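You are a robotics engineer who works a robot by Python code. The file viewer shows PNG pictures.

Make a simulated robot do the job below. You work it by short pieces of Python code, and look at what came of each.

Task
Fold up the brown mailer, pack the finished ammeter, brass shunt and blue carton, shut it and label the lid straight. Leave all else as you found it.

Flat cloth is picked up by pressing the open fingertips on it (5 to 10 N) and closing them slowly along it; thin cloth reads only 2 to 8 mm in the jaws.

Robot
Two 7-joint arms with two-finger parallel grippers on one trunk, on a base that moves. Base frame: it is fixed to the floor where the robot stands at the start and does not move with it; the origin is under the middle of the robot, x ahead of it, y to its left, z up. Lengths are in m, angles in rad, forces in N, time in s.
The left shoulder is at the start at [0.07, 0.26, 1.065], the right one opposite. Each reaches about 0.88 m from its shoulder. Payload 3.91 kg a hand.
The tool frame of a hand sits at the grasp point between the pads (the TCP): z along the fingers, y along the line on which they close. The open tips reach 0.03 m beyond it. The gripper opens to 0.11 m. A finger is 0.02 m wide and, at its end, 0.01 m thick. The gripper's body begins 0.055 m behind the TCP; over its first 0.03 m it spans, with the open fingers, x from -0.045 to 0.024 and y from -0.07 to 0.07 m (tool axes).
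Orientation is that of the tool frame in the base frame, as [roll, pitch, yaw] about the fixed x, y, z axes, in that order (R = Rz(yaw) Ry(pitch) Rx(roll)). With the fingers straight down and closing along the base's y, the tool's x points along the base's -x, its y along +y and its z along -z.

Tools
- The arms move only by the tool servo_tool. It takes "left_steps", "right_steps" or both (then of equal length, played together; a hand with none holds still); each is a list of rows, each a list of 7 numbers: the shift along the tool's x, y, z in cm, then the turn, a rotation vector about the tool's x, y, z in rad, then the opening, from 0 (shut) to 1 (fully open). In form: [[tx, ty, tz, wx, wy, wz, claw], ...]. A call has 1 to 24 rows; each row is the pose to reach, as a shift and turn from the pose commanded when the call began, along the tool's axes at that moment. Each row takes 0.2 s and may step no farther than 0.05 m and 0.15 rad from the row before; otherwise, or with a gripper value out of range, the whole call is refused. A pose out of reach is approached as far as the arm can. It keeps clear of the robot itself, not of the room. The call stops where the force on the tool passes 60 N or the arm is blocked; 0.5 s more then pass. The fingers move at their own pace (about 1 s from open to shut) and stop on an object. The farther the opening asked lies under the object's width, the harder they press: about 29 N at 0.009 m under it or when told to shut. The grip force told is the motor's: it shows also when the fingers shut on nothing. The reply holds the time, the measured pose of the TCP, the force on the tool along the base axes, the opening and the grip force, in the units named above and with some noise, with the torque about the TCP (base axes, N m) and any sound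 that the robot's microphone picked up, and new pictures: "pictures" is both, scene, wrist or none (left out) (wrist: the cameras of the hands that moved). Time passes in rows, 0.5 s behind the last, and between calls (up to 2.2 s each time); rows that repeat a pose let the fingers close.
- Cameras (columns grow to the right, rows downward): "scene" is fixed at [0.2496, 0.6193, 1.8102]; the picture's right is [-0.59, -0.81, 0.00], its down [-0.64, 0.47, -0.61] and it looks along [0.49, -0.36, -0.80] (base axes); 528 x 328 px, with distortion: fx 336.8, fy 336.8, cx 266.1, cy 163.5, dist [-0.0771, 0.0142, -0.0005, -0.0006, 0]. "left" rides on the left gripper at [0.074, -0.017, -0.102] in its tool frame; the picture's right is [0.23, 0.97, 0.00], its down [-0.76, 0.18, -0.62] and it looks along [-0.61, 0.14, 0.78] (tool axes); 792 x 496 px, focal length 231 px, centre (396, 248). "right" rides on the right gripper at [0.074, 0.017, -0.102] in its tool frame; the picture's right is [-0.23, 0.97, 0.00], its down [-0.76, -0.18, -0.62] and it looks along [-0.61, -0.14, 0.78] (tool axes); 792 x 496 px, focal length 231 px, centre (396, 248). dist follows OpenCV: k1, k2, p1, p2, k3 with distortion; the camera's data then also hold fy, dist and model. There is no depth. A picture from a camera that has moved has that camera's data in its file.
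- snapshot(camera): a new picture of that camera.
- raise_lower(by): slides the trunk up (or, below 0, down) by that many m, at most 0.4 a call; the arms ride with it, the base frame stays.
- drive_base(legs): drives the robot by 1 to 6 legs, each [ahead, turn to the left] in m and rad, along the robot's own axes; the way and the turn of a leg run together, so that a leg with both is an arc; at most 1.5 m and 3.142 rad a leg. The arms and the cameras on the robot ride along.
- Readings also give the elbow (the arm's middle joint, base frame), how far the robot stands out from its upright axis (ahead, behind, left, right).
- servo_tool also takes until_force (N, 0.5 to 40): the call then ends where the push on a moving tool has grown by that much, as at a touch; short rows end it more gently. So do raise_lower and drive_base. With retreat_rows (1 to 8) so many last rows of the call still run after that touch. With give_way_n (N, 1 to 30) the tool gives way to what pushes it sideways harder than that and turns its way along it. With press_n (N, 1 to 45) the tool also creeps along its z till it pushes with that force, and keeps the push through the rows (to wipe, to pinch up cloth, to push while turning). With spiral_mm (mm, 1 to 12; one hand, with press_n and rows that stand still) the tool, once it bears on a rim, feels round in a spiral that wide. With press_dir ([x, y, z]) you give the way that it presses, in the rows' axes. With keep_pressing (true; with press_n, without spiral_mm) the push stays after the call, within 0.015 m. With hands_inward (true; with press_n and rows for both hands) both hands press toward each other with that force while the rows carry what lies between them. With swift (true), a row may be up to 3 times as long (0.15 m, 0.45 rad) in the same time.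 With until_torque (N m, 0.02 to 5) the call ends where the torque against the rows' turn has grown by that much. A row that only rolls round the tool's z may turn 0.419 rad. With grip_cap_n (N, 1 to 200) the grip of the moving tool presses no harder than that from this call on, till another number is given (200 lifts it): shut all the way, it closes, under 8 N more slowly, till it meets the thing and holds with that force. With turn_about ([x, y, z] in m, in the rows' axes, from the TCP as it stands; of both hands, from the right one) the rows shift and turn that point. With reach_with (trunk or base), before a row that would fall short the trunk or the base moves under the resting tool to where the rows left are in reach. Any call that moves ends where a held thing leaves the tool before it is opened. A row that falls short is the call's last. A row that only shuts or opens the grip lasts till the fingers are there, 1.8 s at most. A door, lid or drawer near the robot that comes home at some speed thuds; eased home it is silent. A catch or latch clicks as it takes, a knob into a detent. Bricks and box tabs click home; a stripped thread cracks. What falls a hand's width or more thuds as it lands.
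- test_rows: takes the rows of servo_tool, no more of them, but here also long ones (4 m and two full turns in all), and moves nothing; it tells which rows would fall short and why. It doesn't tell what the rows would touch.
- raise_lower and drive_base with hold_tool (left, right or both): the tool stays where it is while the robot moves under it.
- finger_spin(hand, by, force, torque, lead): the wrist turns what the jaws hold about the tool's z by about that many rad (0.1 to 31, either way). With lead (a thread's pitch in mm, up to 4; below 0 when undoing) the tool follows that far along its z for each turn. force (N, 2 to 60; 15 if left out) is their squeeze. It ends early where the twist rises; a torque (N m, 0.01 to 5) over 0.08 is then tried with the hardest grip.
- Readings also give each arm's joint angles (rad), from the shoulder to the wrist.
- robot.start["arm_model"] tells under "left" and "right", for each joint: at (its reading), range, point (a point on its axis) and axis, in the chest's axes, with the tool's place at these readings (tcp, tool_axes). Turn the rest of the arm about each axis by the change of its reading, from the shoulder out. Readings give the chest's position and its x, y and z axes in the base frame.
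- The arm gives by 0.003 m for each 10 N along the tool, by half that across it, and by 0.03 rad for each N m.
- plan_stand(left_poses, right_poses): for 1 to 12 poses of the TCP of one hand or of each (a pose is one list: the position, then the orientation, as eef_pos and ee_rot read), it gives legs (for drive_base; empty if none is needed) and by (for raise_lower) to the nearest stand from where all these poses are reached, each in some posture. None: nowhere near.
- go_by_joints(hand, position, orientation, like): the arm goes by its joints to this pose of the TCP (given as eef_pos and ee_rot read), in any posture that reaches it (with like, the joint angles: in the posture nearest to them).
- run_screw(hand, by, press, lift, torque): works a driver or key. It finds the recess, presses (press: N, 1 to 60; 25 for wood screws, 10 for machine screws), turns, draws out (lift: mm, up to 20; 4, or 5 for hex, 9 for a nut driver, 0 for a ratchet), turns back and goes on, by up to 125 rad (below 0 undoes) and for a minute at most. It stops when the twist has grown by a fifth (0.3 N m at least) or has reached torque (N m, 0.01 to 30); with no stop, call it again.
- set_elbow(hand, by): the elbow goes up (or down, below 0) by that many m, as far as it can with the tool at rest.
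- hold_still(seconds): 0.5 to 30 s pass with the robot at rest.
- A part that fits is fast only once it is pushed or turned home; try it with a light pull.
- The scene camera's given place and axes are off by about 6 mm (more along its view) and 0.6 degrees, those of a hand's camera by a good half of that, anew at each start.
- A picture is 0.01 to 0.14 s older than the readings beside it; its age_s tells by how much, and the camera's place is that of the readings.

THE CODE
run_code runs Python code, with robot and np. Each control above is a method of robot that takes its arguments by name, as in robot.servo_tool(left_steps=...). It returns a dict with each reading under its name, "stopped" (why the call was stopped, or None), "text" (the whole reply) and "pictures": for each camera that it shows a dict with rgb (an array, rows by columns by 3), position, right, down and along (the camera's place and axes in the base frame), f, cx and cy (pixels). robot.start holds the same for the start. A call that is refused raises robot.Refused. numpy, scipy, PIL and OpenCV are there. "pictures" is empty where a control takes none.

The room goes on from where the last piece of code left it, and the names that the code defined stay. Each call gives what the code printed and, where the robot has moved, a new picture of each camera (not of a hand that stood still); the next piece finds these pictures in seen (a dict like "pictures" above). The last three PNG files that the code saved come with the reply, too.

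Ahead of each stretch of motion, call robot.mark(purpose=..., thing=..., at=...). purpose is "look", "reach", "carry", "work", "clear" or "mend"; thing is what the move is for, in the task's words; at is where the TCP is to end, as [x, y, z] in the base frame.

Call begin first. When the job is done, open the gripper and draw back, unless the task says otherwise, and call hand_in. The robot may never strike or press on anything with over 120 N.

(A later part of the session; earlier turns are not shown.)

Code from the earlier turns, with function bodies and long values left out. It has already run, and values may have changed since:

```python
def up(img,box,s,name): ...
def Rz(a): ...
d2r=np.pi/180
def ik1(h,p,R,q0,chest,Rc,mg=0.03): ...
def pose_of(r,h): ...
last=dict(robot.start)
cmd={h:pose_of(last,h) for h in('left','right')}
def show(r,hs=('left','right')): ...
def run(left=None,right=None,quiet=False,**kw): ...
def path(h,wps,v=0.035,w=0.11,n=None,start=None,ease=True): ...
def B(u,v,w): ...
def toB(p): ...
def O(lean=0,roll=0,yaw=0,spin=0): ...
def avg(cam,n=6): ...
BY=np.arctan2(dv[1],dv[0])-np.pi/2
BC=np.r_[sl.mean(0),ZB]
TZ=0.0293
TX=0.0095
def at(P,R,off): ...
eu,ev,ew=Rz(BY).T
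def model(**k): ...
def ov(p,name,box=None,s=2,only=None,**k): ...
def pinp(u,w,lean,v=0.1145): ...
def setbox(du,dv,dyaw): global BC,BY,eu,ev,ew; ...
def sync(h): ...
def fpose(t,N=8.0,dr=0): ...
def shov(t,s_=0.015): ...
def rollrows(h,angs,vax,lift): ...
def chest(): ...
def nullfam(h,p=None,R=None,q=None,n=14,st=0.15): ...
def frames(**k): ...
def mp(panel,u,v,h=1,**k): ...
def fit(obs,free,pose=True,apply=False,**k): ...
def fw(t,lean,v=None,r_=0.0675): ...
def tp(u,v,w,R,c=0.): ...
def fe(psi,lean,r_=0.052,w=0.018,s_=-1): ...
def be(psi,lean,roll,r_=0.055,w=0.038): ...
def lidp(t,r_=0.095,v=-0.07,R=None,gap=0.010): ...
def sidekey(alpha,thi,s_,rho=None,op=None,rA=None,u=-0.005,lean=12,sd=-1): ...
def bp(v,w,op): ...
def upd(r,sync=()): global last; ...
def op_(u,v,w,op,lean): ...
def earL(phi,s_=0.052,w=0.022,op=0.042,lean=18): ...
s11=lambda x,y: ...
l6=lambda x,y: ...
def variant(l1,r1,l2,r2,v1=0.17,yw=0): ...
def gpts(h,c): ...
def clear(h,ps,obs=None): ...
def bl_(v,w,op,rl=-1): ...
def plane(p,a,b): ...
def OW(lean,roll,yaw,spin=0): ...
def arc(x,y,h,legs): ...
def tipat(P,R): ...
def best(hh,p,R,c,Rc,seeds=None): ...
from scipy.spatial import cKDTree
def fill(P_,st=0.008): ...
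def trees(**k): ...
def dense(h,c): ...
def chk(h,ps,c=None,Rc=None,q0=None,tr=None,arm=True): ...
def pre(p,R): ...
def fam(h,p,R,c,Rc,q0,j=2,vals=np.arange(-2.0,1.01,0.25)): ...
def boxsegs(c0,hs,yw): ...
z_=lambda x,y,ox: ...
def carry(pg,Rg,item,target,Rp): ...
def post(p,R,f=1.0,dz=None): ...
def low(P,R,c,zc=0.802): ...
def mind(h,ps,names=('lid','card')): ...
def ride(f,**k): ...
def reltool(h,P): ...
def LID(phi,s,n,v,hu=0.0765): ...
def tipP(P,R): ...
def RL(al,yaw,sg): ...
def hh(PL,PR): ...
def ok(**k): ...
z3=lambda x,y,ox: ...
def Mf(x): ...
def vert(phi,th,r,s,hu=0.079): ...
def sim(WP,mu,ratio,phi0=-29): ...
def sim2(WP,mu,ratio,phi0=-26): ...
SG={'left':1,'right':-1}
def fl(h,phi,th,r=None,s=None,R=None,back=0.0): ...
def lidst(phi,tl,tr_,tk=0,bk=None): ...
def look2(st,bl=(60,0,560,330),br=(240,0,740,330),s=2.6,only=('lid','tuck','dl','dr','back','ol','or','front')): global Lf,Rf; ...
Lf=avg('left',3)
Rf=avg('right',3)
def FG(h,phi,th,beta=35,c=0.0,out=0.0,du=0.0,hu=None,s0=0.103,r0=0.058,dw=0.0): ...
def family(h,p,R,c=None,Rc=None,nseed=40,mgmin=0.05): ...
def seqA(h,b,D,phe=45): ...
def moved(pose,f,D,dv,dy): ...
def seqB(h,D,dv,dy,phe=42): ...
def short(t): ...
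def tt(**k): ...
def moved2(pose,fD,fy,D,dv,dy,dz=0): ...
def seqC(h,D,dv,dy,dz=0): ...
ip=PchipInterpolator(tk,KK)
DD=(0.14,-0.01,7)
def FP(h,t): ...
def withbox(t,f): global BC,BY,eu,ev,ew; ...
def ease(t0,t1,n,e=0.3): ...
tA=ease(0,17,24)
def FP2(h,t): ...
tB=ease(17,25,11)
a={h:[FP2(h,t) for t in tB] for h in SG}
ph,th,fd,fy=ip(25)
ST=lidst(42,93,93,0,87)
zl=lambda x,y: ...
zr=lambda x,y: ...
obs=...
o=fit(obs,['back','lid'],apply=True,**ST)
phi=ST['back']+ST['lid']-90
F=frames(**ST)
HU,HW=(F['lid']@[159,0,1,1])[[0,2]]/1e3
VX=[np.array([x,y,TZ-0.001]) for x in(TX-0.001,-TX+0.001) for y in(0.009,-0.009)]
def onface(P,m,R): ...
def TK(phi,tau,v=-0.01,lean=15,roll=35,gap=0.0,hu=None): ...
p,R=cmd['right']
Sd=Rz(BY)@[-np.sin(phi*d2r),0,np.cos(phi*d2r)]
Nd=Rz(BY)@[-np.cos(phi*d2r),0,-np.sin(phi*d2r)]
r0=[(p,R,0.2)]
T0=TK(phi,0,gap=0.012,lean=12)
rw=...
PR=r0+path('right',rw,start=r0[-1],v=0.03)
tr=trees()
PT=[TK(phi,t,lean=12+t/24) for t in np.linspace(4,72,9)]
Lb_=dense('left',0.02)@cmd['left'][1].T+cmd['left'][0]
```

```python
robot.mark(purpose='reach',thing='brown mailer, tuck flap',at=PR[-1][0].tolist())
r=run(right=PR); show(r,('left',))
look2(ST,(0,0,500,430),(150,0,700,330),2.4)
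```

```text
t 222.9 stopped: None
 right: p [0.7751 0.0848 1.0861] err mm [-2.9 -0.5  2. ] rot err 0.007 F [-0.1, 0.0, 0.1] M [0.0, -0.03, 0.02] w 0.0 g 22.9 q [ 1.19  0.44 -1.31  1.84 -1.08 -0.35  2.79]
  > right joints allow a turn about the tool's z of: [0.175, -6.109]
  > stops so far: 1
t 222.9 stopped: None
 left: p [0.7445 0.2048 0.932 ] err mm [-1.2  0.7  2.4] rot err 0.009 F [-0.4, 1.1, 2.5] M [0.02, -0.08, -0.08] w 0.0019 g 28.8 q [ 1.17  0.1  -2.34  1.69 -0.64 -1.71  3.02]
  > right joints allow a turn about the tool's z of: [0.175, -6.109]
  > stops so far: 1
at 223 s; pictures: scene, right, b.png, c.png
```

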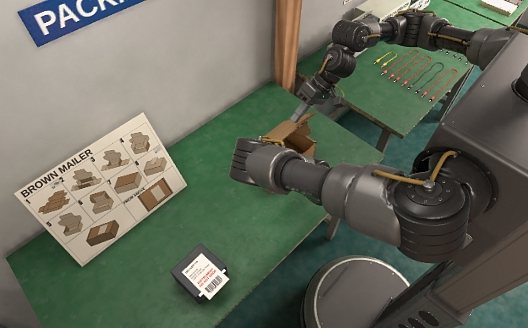

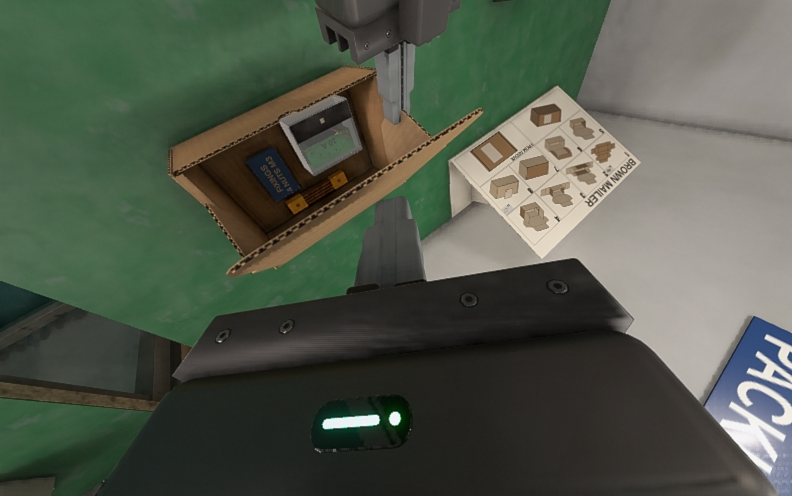

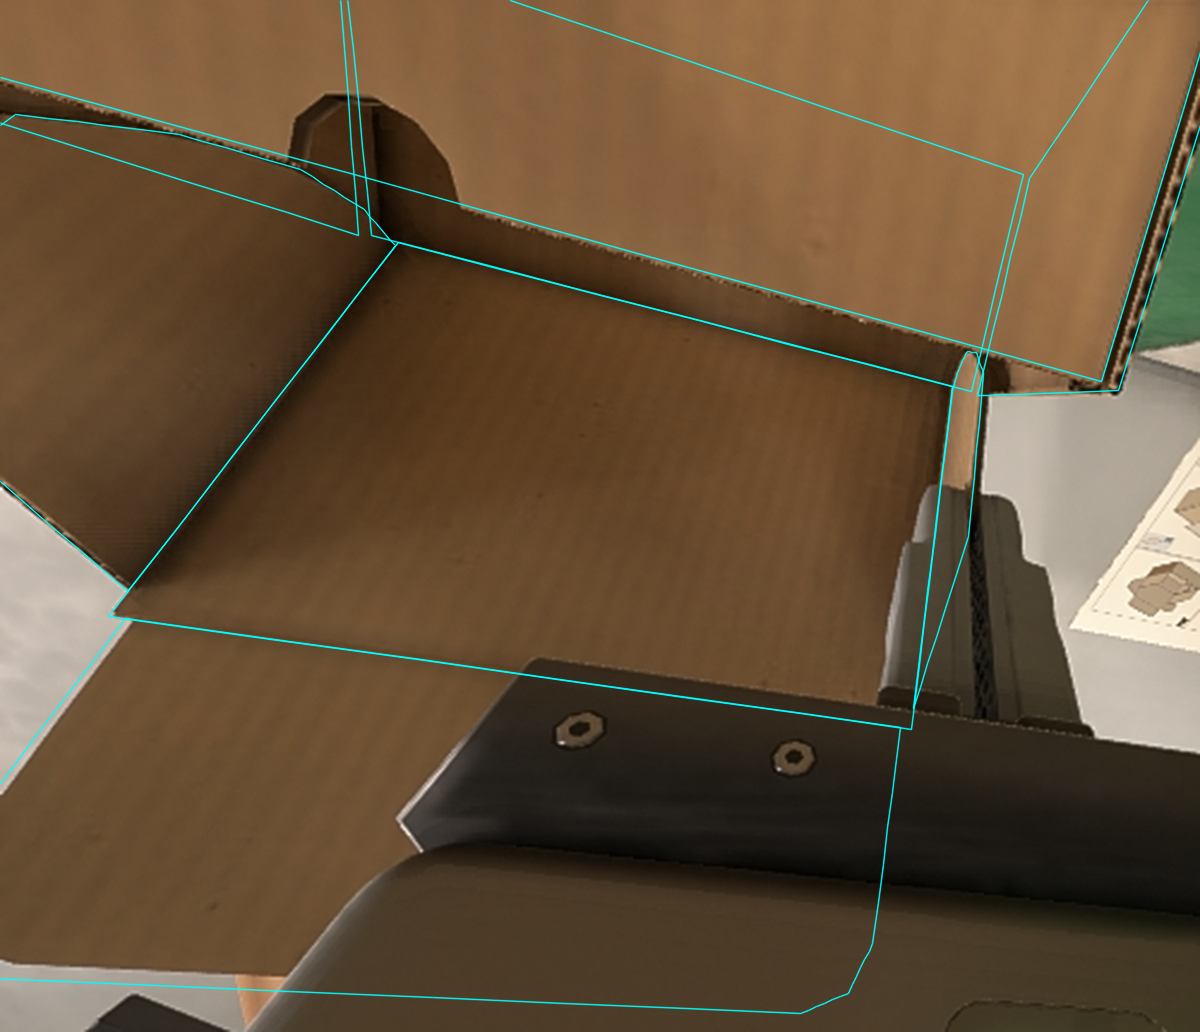

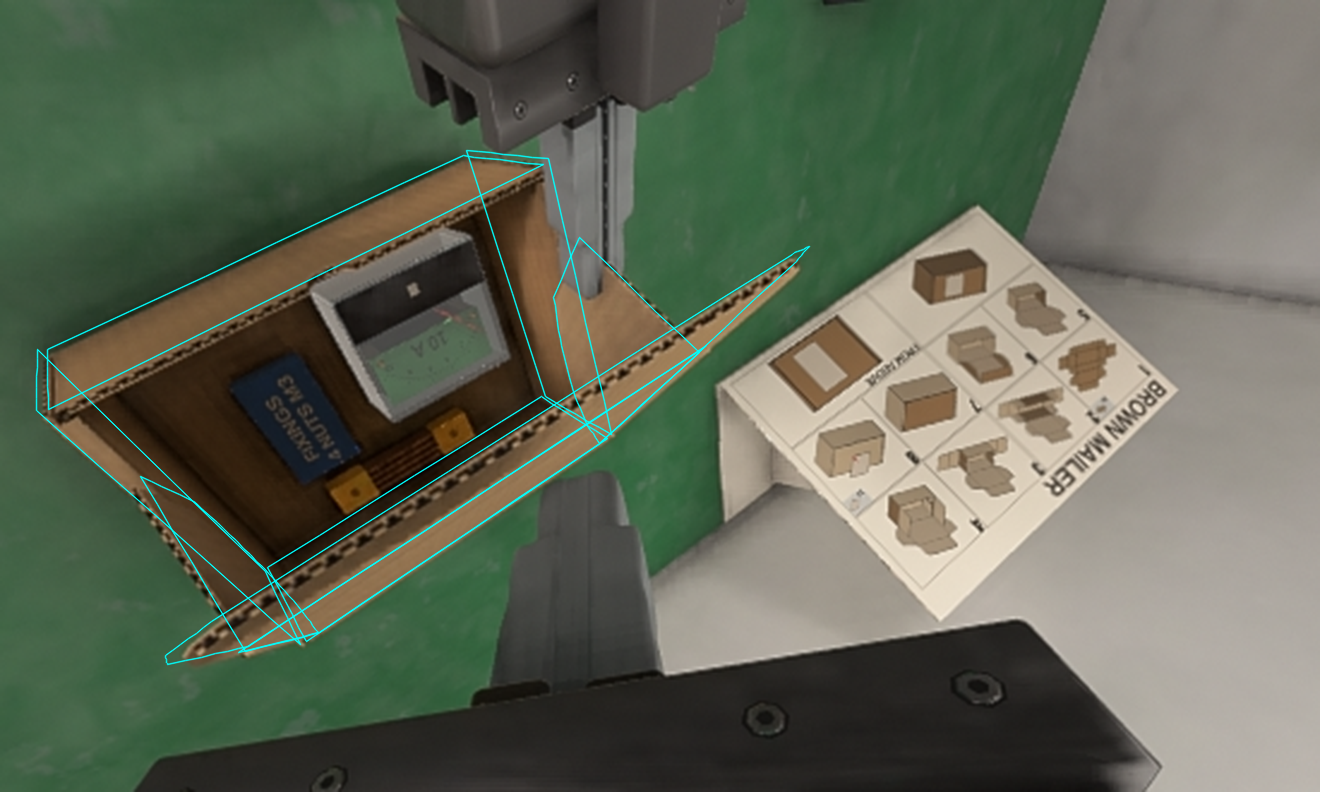

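```python
er=pose_of(last,'right')[0]-cmd['right'][0]
def TK(phi,tau,v=-0.01,lean=15,roll=35,gap=0.0,hu=None,r0=0.063):
    a=phi*d2r; b=(phi+tau)*d2r; R=O(lean,roll)
    C=np.array([(hu or HU)-0.15*np.sin(a),v,HW+0.15*np.cos(a)]); d=np.array([-np.sin(b),0,np.cos(b)]); m=np.array([-np.cos(b),0,-np.sin(b)])
    mw=Rz(BY)@m; k=int(np.argmax([(R@x)@mw for x in VX])); r=r0 if VX[k][0]>0 else r0-0.0165
    return (at(B(*(C+r*d-(0.003+gap)*m)),R,VX[k])-er,R,0.0)
PT=[TK(phi,0,gap=0.006,lean=12),TK(phi,1,lean=12)]+[TK(phi,t,lean=12+t/24) for t in (7,15,24,33,42,51,60,67,72)]
print([np.round(toB(x[0]),4).tolist() for x in PT])
if ok(right=PT):
    robot.mark(purpose='work',thing='brown mailer, tuck flap',at=PT[-1][0].tolist())
    r=run(right=PT); show(r,('left',))
    look2({**ST,'tuck':72},(0,0,500,330),(150,0,700,330),2.4)
```

```text
[[-0.0519, -0.0196, 0.2743], [-0.0572, -0.0196, 0.2695], [-0.0621, -0.0196, 0.265], [-0.0679, -0.0196, 0.2582], [-0.0732, -0.0196, 0.2497], [-0.0771, -0.0196, 0.2405], [-0.0795, -0.0196, 0.2309], [-0.0803, -0.0196, 0.221], [-0.08, -0.0172, 0.2112], [-0.0789, -0.0171, 0.2056], [-0.0777, -0.0171, 0.2017]]
every row is in reach
t 225.4 stopped: None
 right: p [0.7491 0.0823 1.0077] err mm [-2.9 -0.9  3.8] rot err 0.007 F [-0.2, -2.8, 6.1] M [-0.02, -0.06, 0.0] w 0.0 g 22.6 q [ 1.01  0.46 -1.38  1.84 -0.88 -0.51  2.6 ]
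  > right joints allow a turn about the tool's z of: [0.524, -5.934]
  > stops so far: 1
t 225.4 stopped: None
 left: p [0.7468 0.2056 0.9319] err mm [1.1 1.5 2.3] rot err 0.009 F [-0.1, 1.1, -2.2] M [0.03, -0.23, 0.0] w 0.0019 g 29.7 q [ 1.16  0.09 -2.34  1.68 -0.64 -1.71  3.03]
  > right joints allow a turn about the tool's z of: [0.524, -5.934]
  > stops so far: 1
at 225 s; pictures: scene, right, b.png, c.png
```

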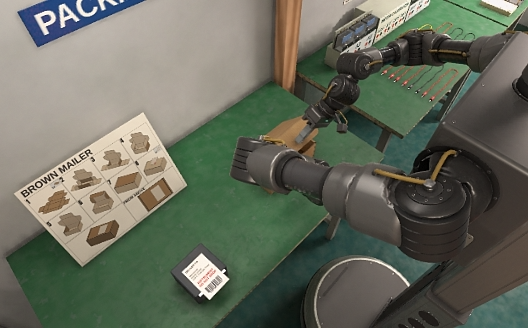

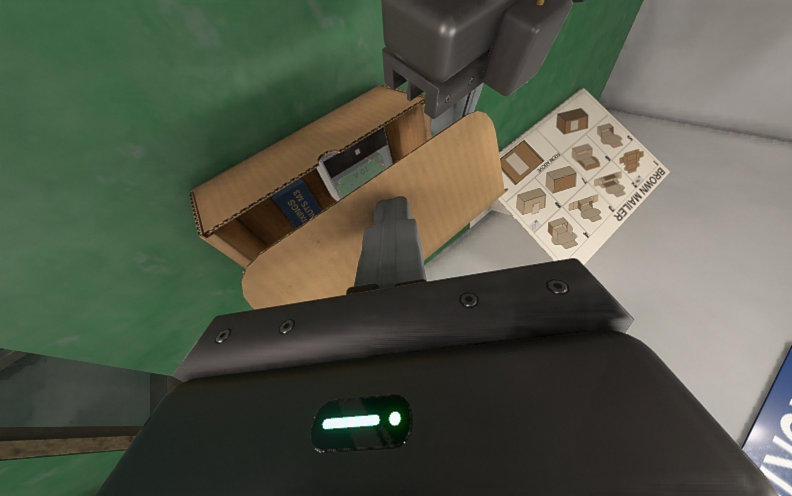

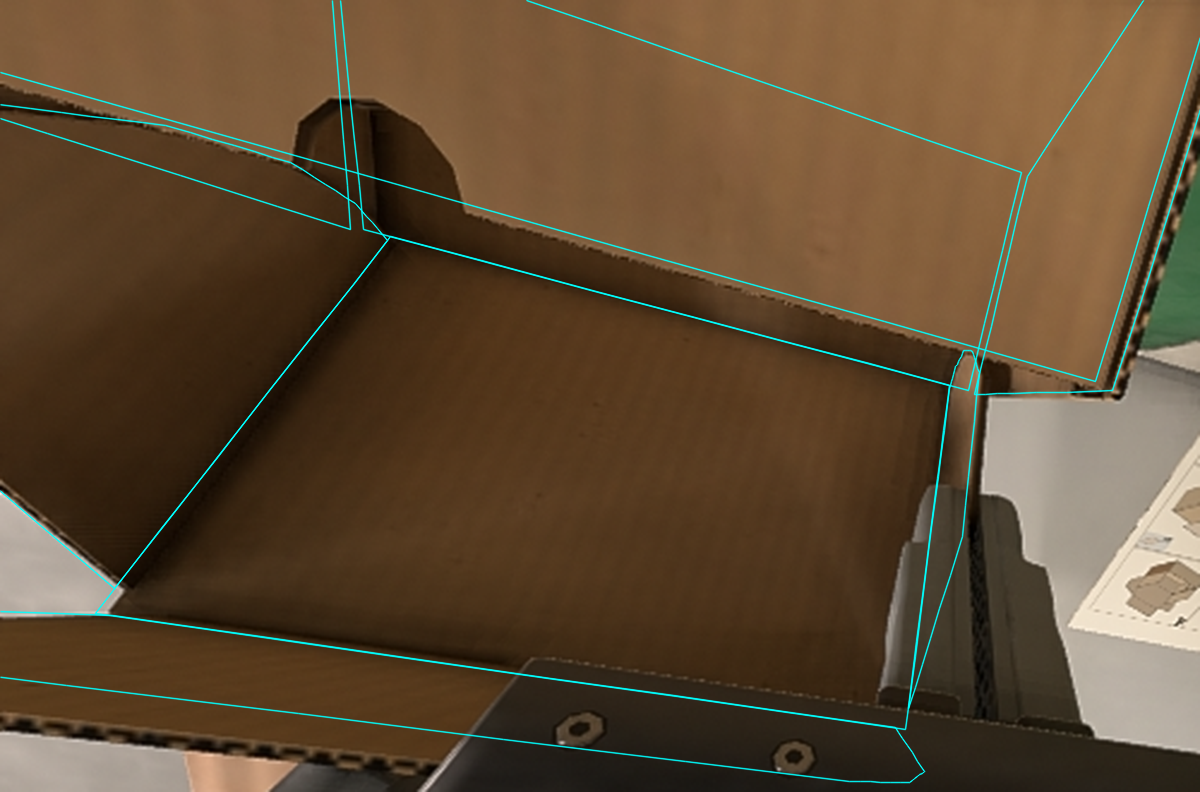

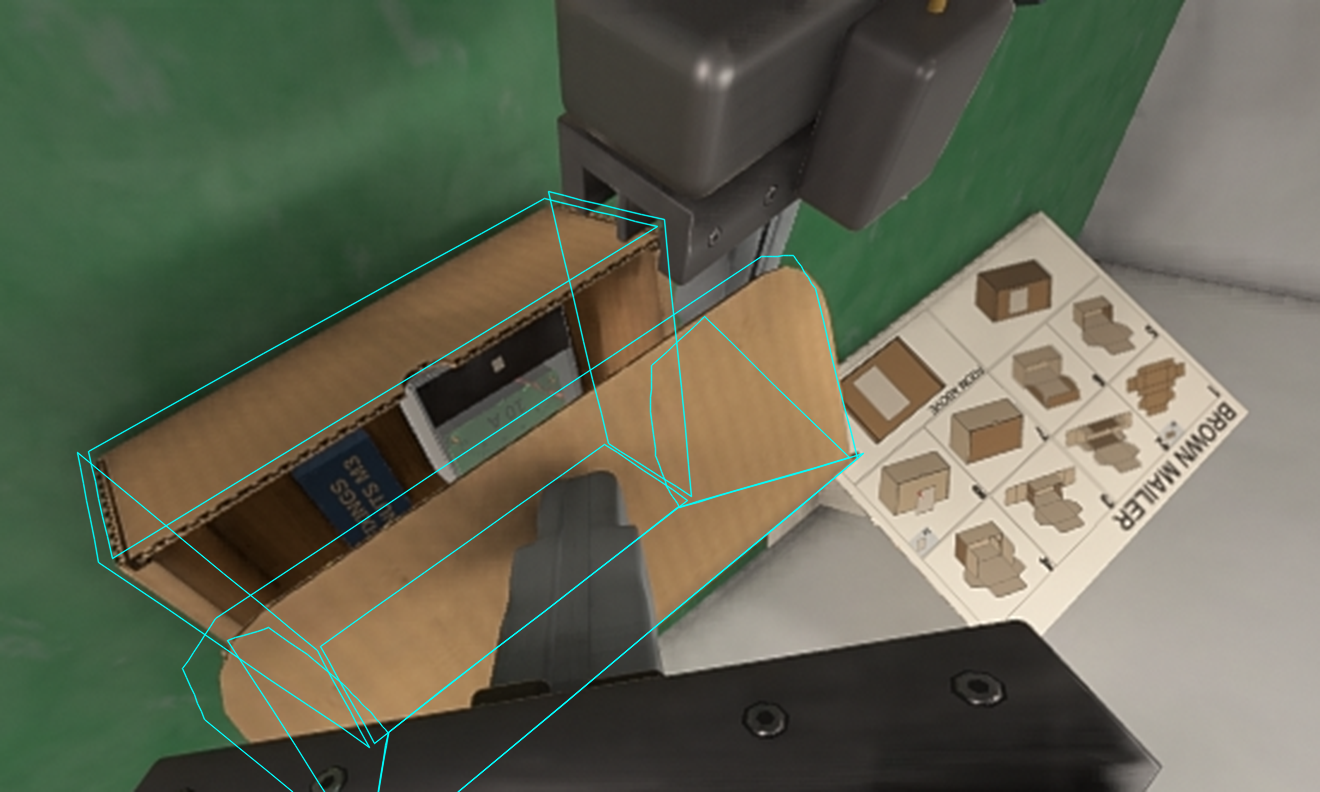

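```python
PT=[TK(phi,t,lean=15+(t-72)/4) for t in (77,82,87,91,94)]
Lb_=dense('left',0.02)@cmd['left'][1].T+cmd['left'][0]
print(hh([(*cmd['left'],0)]*len(PT),PT))
if ok(right=PT):
    robot.mark(purpose='work',thing='brown mailer, tuck flap',at=PT[-1][0].tolist())
    r=run(right=PT,until_force=7); show(r,('left',))
    look2({**ST,'tuck':88},(0,0,500,330),(150,0,700,330),2.4)
```

```text
[0.039 0.041 0.043 0.045 0.046]
every row is in reach
t 226.8 stopped: None
 right: p [0.7532 0.0845 0.993 ] err mm [-5.5 -0.8  5.5] rot err 0.004 F [-4.1, -2.5, 8.8] M [0.01, -0.04, 0.03] w 0.0 g 22.3 q [ 0.95  0.46 -1.39  1.84 -0.77 -0.62  2.52]
  > right joints allow a turn about the tool's z of: [0.524, -5.934]
  > stops so far: 1
t 226.8 stopped: None
 left: p [0.7471 0.206  0.9318] err mm [1.4 1.9 2.2] rot err 0.010 F [2.5, 1.5, -3.3] M [0.04, -0.16, 0.0] w 0.0019 g 28.4 q [ 1.16  0.09 -2.34  1.68 -0.64 -1.71  3.03]
  > right joints allow a turn about the tool's z of: [0.524, -5.934]
  > stops so far: 1
at 227 s; pictures: scene, right, b.png, c.png
```

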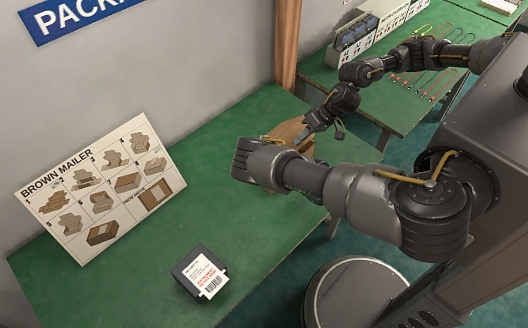

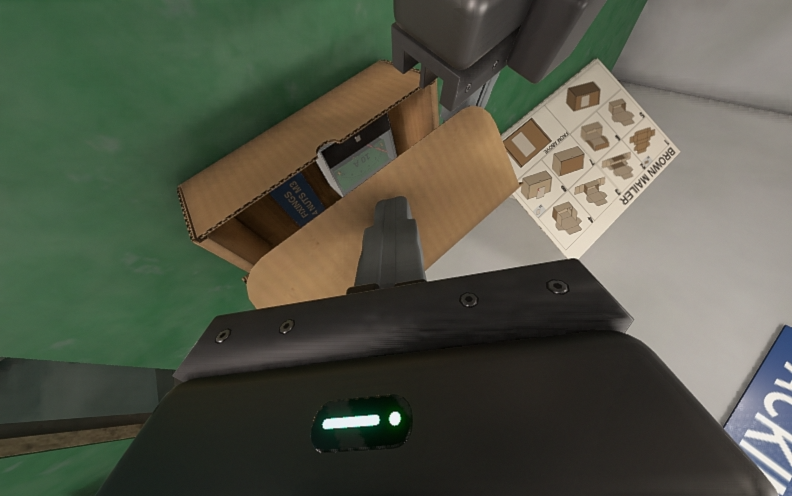

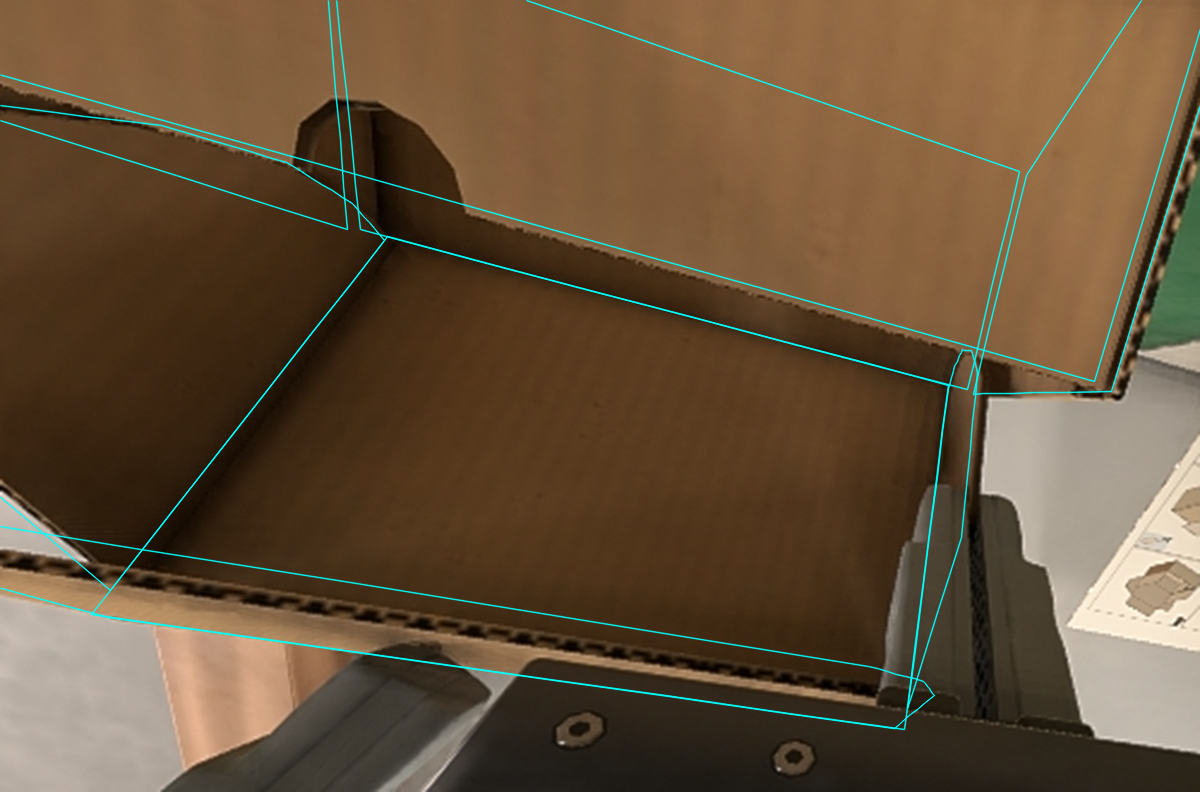

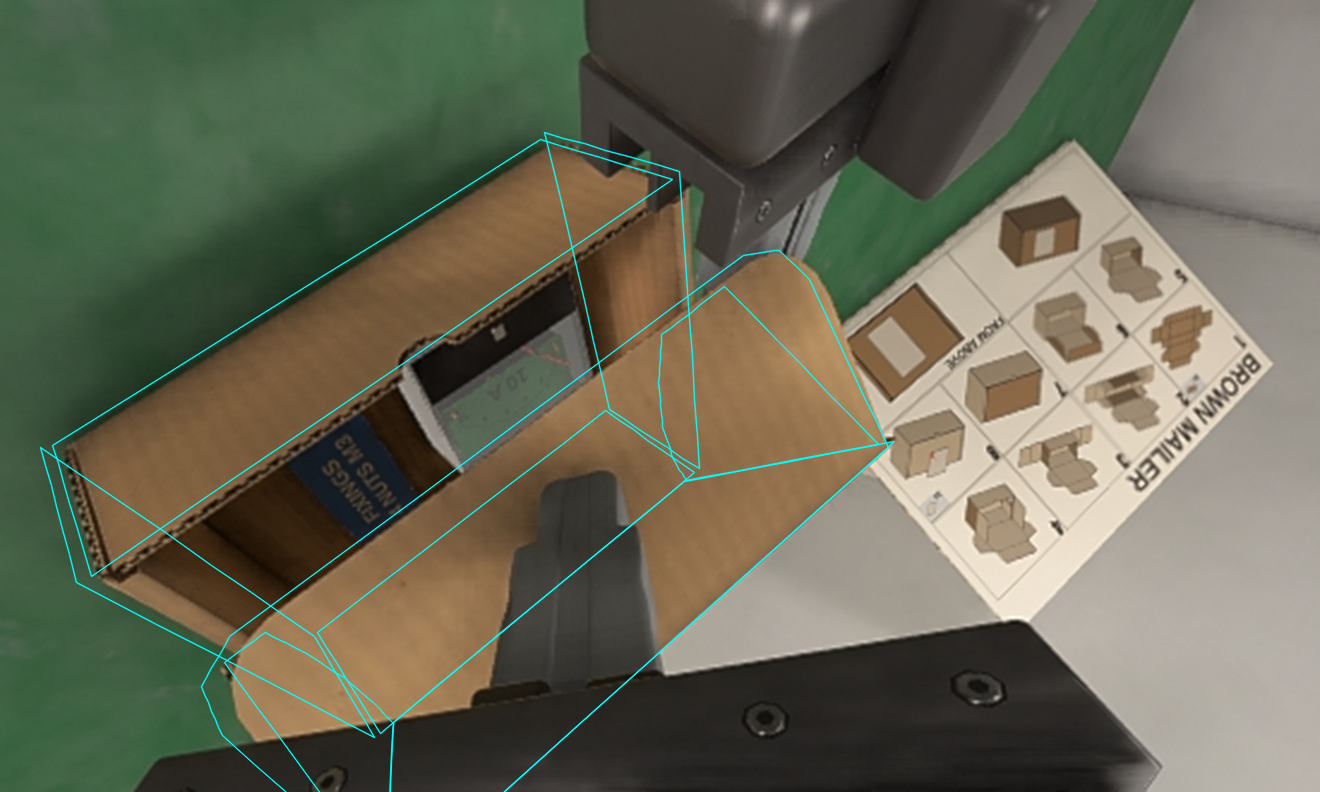

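```python
p,R=pose_of(last,'right'); a=phi*d2r; C=np.array([HU+0.002-0.15*np.sin(a),HW+0.15*np.cos(a)])
for v_ in VX:
    X=toB(p+R@v_); d=X[[0,2]]-C; print((X*1e3).round(1),'r %.1f'%(np.linalg.norm(d)*1e3),'tau %.1f'%(np.degrees(np.arctan2(-d[0],d[1]))-phi+np.degrees(0.003/np.linalg.norm(d))))
up(avg('right',4)['rgb'],(400,40,540,180),7,'/tmp/a.png'); up(avg('left',4)['rgb'],(300,220,460,330),7,'/tmp/b.png')
pl_,Rl_=pose_of(last,'left')
for t in (66,75,82,90):
    F=frames(**{**ST,'tuck':t}); print(t,[(Rl_.T@(B(*((F['tuck']@[309+r_,v_,1,1])[:3]/1e3+[0.002,0,0]))-pl_)*1e3).round(1).tolist() for r_,v_ in((75,60),(75,88),(70,98))])
```

```text
[-74.5   8.3 171.7] r 59.4 tau 73.0
[-74.4  -6.5 161.4] r 64.0 tau 81.4
[-58.5   4.9 176.7] r 42.8 tau 76.1
[-58.5  -9.8 166.3] r 48.0 tau 87.0
66 [[-27.2, -44.5, -42.7], [-28.4, -16.6, -41.8], [-31.9, -6.9, -37.5]]
75 [[-18.5, -44.4, -34.8], [-19.7, -16.5, -33.9], [-23.8, -6.7, -30.1]]
82 [[-12.6, -44.4, -27.8], [-13.9, -16.4, -26.8], [-18.3, -6.7, -23.5]]
90 [[-7.1, -44.5, -18.9], [-8.3, -16.5, -17.9], [-13.1, -6.8, -15.2]]
at 227 s; pictures: a.png, b.png
```

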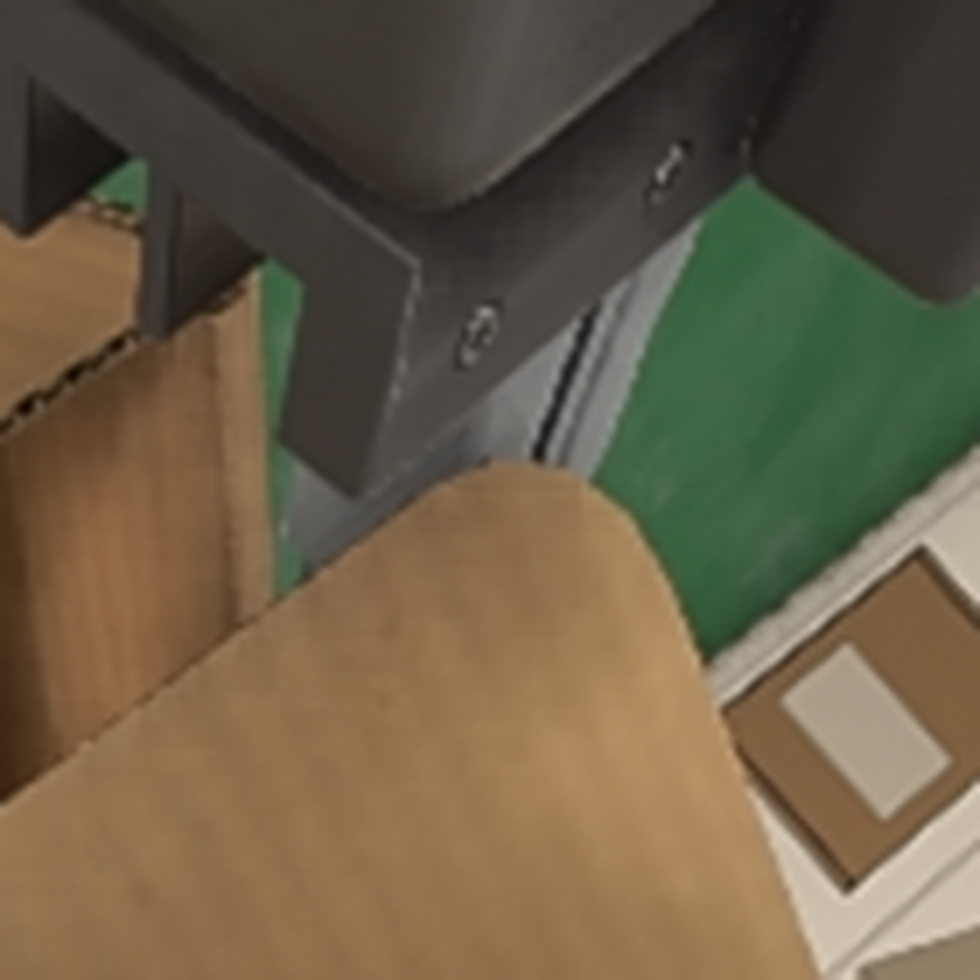

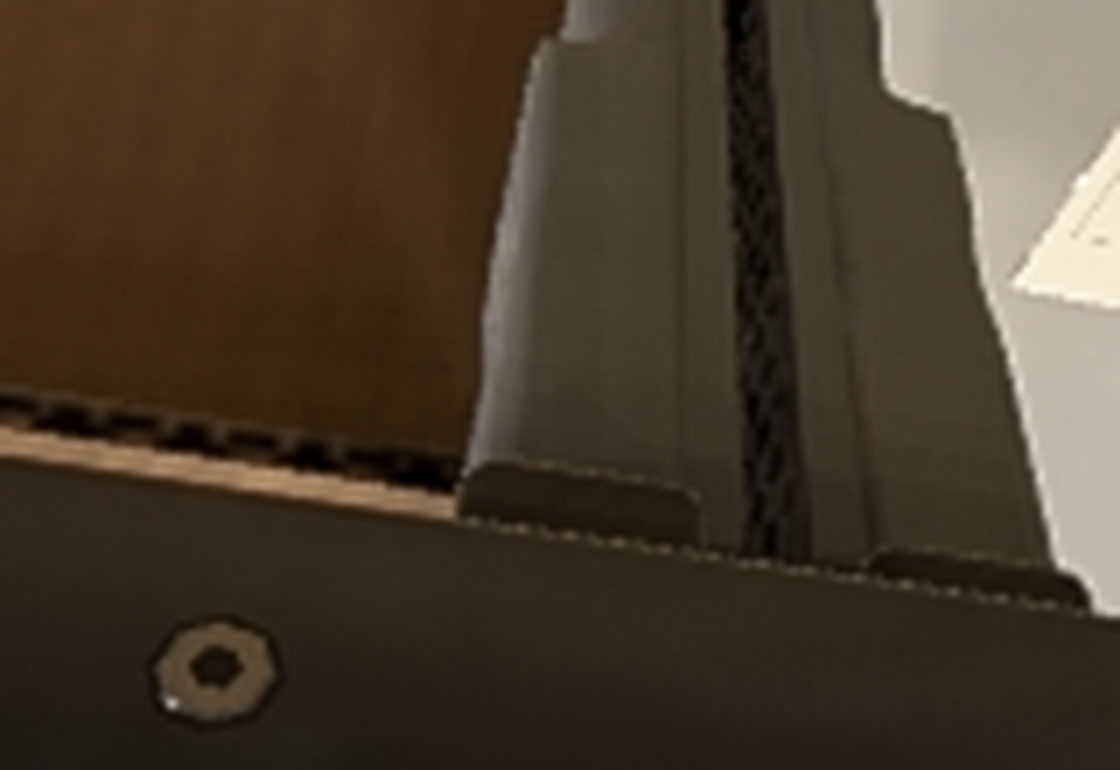

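```python
PT=[TK(phi,t,lean=l,r0=r_) for t,l,r_ in ((88,19,.063),(78,17,.063),(66,15,.063),(55,14,.064),(46,14,.066),(41,14,.068))]
if ok(right=PT):
    robot.mark(purpose='work',thing='brown mailer, tuck flap',at=PT[-1][0].tolist())
    r=run(right=PT); show(r,('left',))
    look2({**ST,'tuck':41},(0,0,500,400),(150,0,700,330),2.4)
```

```text
every row is in reach
t 228.3 stopped: None
 right: p [0.7438 0.0805 1.0362] err mm [-2.1  0.9  1.4] rot err 0.003 F [-0.3, 0.2, -0.1] M [-0.01, -0.01, 0.0] w 0.0 g 22.9 q [ 1.05  0.47 -1.34  1.9  -0.98 -0.49  2.72]
  > right joints allow a turn about the tool's z of: [0.349, -6.109]
  > stops so far: 1
t 228.3 stopped: None
 left: p [0.747  0.2057 0.9323] err mm [1.3 1.6 2.7] rot err 0.007 F [-0.1, 0.5, 1.5] M [-0.01, -0.08, -0.04] w 0.0019 g 29.0 q [ 1.16  0.1  -2.34  1.68 -0.64 -1.71  3.03]
  > right joints allow a turn about the tool's z of: [0.349, -6.109]
  > stops so far: 1
at 228 s; pictures: scene, right, b.png, c.png
```

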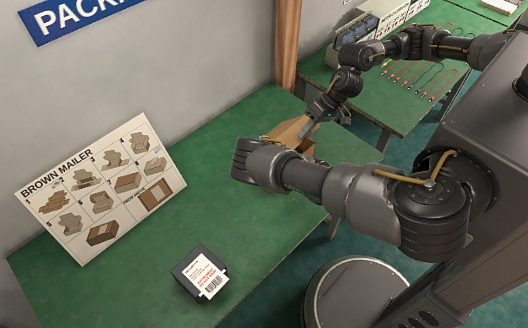

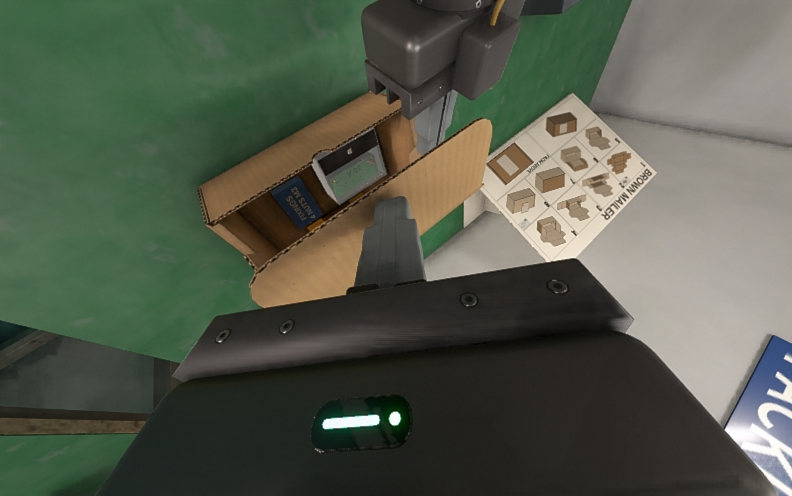

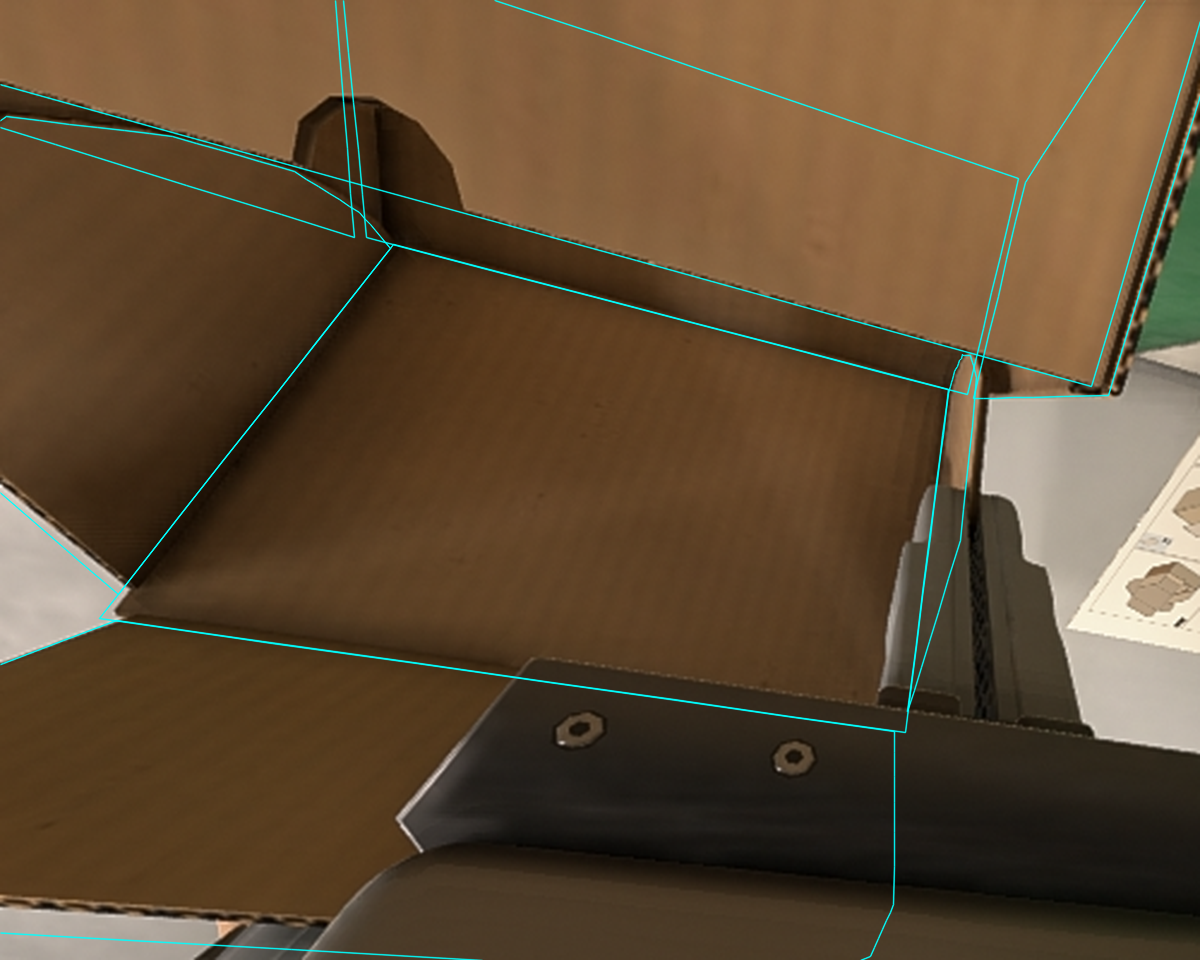

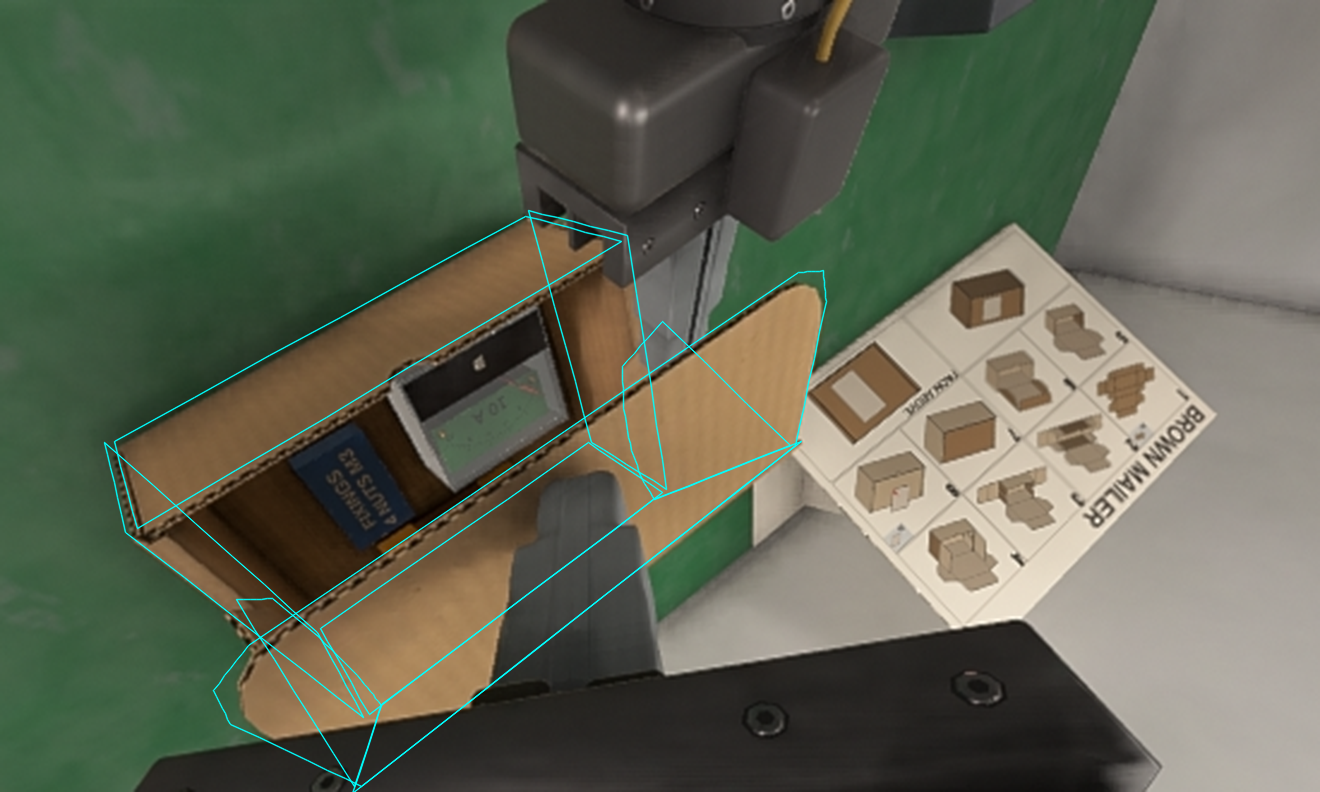

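```python
setbox(0.002,0.001,0); ST['tuck']=43
def LT(phi,s=0.085,v=0.035,lean=0,roll=-45,gap=0.0,hu=None):
    a=phi*d2r; R=O(lean,roll); m=np.array([-np.cos(a),0,-np.sin(a)]); P=np.array([(hu or HU)-s*np.sin(a),v,HW+s*np.cos(a)])-(0.003+gap)*m
    return (onface(B(*P),Rz(BY)@m,R)[0],R,0.0)
p,R=cmd['left']; l0=[(p,R,0.16)]; zt=R[:,2]
L1_=LT(phi,gap=0.006)
lw=[(p-0.026*zt,R,0.16),(p-0.034*zt+0.05*ev+0.004*ew,O(62,-8),0.05),(B(-0.055,0.20,0.175),O(40,-28),0),(B(-0.005,0.17,0.215),O(12,-43),0),(L1_[0]+0.035*ev+0.012*eu+0.012*ew,O(2,-45),0),L1_]
PL=l0+path('left',lw,start=l0[-1],v=0.03); tr=trees()
print(len(PL),np.round([tr['lid'].query(dense('left',c)@R_.T+p_)[0].min() for p_,R_,c in PL],3))
print(np.round([tr['walls'].query(dense('left',c)@R_.T+p_)[0].min() for p_,R_,c in PL],3))
X=dense('left',0); print('body at end',tr['lid'].query((X@L1_[1].T+L1_[0])[X[:,2]<-0.05])[0].min())
print(hh(PL,[(*cmd['right'],0)]*len(PL))); print(tt(left=PL))
```

```text
21 [0.009 0.009 0.015 0.02  0.032 0.037 0.045 0.054 0.061 0.068 0.067 0.059 0.049 0.04  0.032 0.027 0.026 0.027 0.023 0.016 0.007]
[0.023 0.029 0.032 0.035 0.041 0.05  0.062 0.075 0.085 0.092 0.098 0.104 0.107 0.108 0.104 0.095 0.089 0.086 0.08  0.077 0.074]
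body at end 0.023989613776356104
[0.043 0.046 0.055 0.075 0.099 0.114 0.129 0.141 0.149 0.155 0.16  0.166 0.162 0.155 0.149 0.142 0.137 0.132 0.123 0.112 0.098]
['l r5,6,7,8,9,10,11,12,13,14,15,16,17 0.007/0.017']
at 228 s; pictures: scene
```

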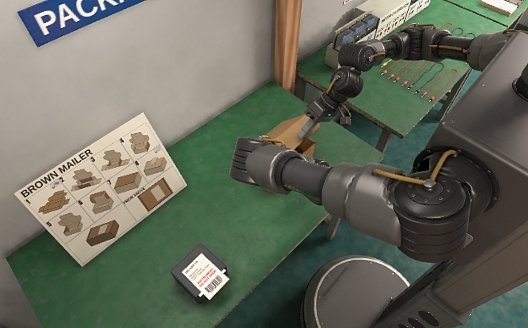

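```python
def mk(o2,o3,o4):
    lw=[(p-0.026*zt,R,0.16),(p-0.032*zt+0.045*ev+0.010*ew,O(*o2),0.05),(B(-0.05,0.195,0.175),O(*o3),0),(B(-0.005,0.17,0.215),O(*o4),0),(L1_[0]+0.035*ev+0.012*eu+0.012*ew,O(2,-45),0),L1_]
    return l0+path('left',lw,start=l0[-1],v=0.03)
for o in (((56,-8,-12,0),(32,-25,-20,0),(10,-40,-8,0)),((58,-15,0,15),(36,-35,0,25),(12,-45,0,12)),((54,-15,-12,10),(30,-32,-15,15),(10,-43,-5,8)),((58,-5,-20,0),(38,-15,-35,0),(12,-38,-15,0))):
    PL=mk(*o); print(len(PL),tt(left=PL[:24]),min(tr['lid'].query(dense('left',c)@R_.T+p_)[0].min() for p_,R_,c in PL[2:-1]))
```

```text
22 ['l r6,7,8,9,10,11,12,13,14,15,16,17,18 0.013/0.087'] 0.014860685874508466
21 ['l r6,7,8,9,10,11,12,13,14,15,16,17,18,19 0.013/0.07'] 0.015171234220126735
23 ['l r6,7,8,9,10,11,12,13,14,15,16,17,18,19,20,21 0.008/0.07'] 0.014387727185675887
24 ['l r6,7,8,9,10,11,12,13,14,15,16,17,18,19,20,21,22,23 0.01/0.087'] 0.014530412616376977
at 228 s; pictures: scene
```

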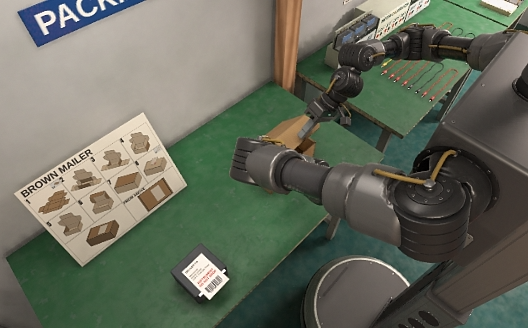

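```python
c_,Rc_0=chest(); q0l=np.array(last['left_joint angles']); q0l[6]=2.96
def marg(h,ps,q0):
    q=q0; m=9
    for i,(p_,R_,c) in enumerate(ps):
        q,e,mg,_=ik1(h,p_,R_,q,c_,Rc_0); 
        if i>=2: m=min(m,mg-30*e)
    return m
def mk(o2,o3,o4,n=None):
    lw=[(p-0.026*zt,R,0.16),(p-0.032*zt+0.045*ev+0.010*ew,O(*o2),0.05),(B(-0.045,0.195,0.175),O(*o3),0),(B(-0.005,0.17,0.215),O(*o4),0),(L1_[0]+0.035*ev+0.012*eu+0.012*ew,O(2,-45,0,o4[3]*0.3),0),L1_]
    return l0+path('left',lw,start=l0[-1],v=0.03)
res=[]
for r2,r3 in ((0,-10),(-8,-28),(-15,-45)):
  for y2,y3 in ((0,0),(10,15),(-10,-15)):
    for sp in (0,30,55):
        o=((58,r2,y2,sp*0.4),(36,r3,y3,sp),(12,-45,y3*0.3,sp*0.6)); PL=mk(*o)
        res.append((round(marg('left',PL[3::2],q0l),2),o,len(PL)))
res.sort(reverse=True)
for x in res[:6]:
    PL=mk(*x[1]); print(x,tt(left=PL[::2]+PL[-1:]),round(min(tr['lid'].query(dense('left',c)@R_.T+p_)[0].min() for p_,R_,c in PL[2:-1]),3))
```

```text
(np.float64(0.52), ((58, -8, 10, 0.0), (36, -28, 15, 0), (12, -45, 4.5, 0.0)), 22) OK 0.015
(np.float64(0.52), ((58, -15, 10, 12.0), (36, -45, 15, 30), (12, -45, 4.5, 18.0)), 21) ['l r4,5,6,7,8,9 0.017/0.087'] 0.015
(np.float64(0.5), ((58, 0, 0, 0.0), (36, -10, 0, 0), (12, -45, 0.0, 0.0)), 22) OK 0.015
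(np.float64(0.5), ((58, -8, 10, 12.0), (36, -28, 15, 30), (12, -45, 4.5, 18.0)), 21) OK 0.014
(np.float64(0.5), ((58, -8, 0, 12.0), (36, -28, 0, 30), (12, -45, 0.0, 18.0)), 22) ['l r4,5,6,7,8,9,10 0.013/0.07'] 0.015
(np.float64(0.5), ((58, -8, -10, 0.0), (36, -28, -15, 0), (12, -45, -4.5, 0.0)), 22) ['l r4,5,6,7,8,9,10,11 0.029/0.175'] 0.015
at 228 s; pictures: scene
```

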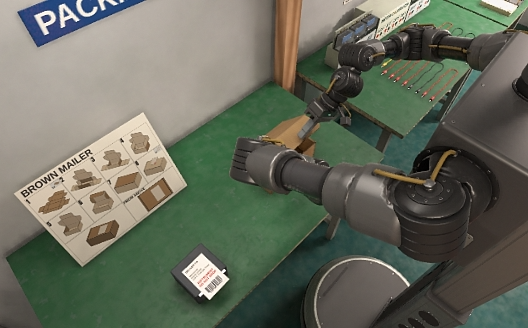

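```python
PL=mk((58,-8,10,0),(36,-28,15,0),(12,-45,4.5,0))
print(np.round([tr['lid'].query(dense('left',c)@R_.T+p_)[0].min() for p_,R_,c in PL],3))
if ok(left=PL):
    robot.mark(purpose='reach',thing='brown mailer, lid',at=PL[-1][0].tolist())
    r=run(left=PL); show(r,('right',))
    look2(ST,(100,0,650,330),(150,0,700,330),2.4)
```

```text
[0.009 0.01  0.015 0.017 0.023 0.02  0.024 0.028 0.034 0.046 0.059 0.061 0.054 0.046 0.039 0.033 0.027 0.026 0.027 0.023 0.016 0.007]
every row is in reach
t 233.4 stopped: None
 left: p [0.8577 0.1701 0.9821] err mm [1.7 1.1 1.1] rot err 0.006 F [0.3, -0.1, -0.5] M [-0.01, 0.04, 0.01] w 0.0 g 22.7 q [ 1.35  0.32 -2.    1.14 -0.38  0.47  2.61]
  > left joints allow a turn about the tool's z of: [5.934, -1.396]
  > stops so far: 1
t 233.4 stopped: None
 right: p [0.7443 0.0796 1.0365] err mm [-1.6 -0.   1.7] rot err 0.002 F [0.8, -0.6, 0.9] M [-0.01, 0.01, -0.01] w 0.0 g 22.9 q [ 1.07  0.47 -1.37  1.9  -0.96 -0.48  2.72]
  > left joints allow a turn about the tool's z of: [5.934, -1.396]
  > stops so far: 1
at 233 s; pictures: scene, left, b.png, c.png
```

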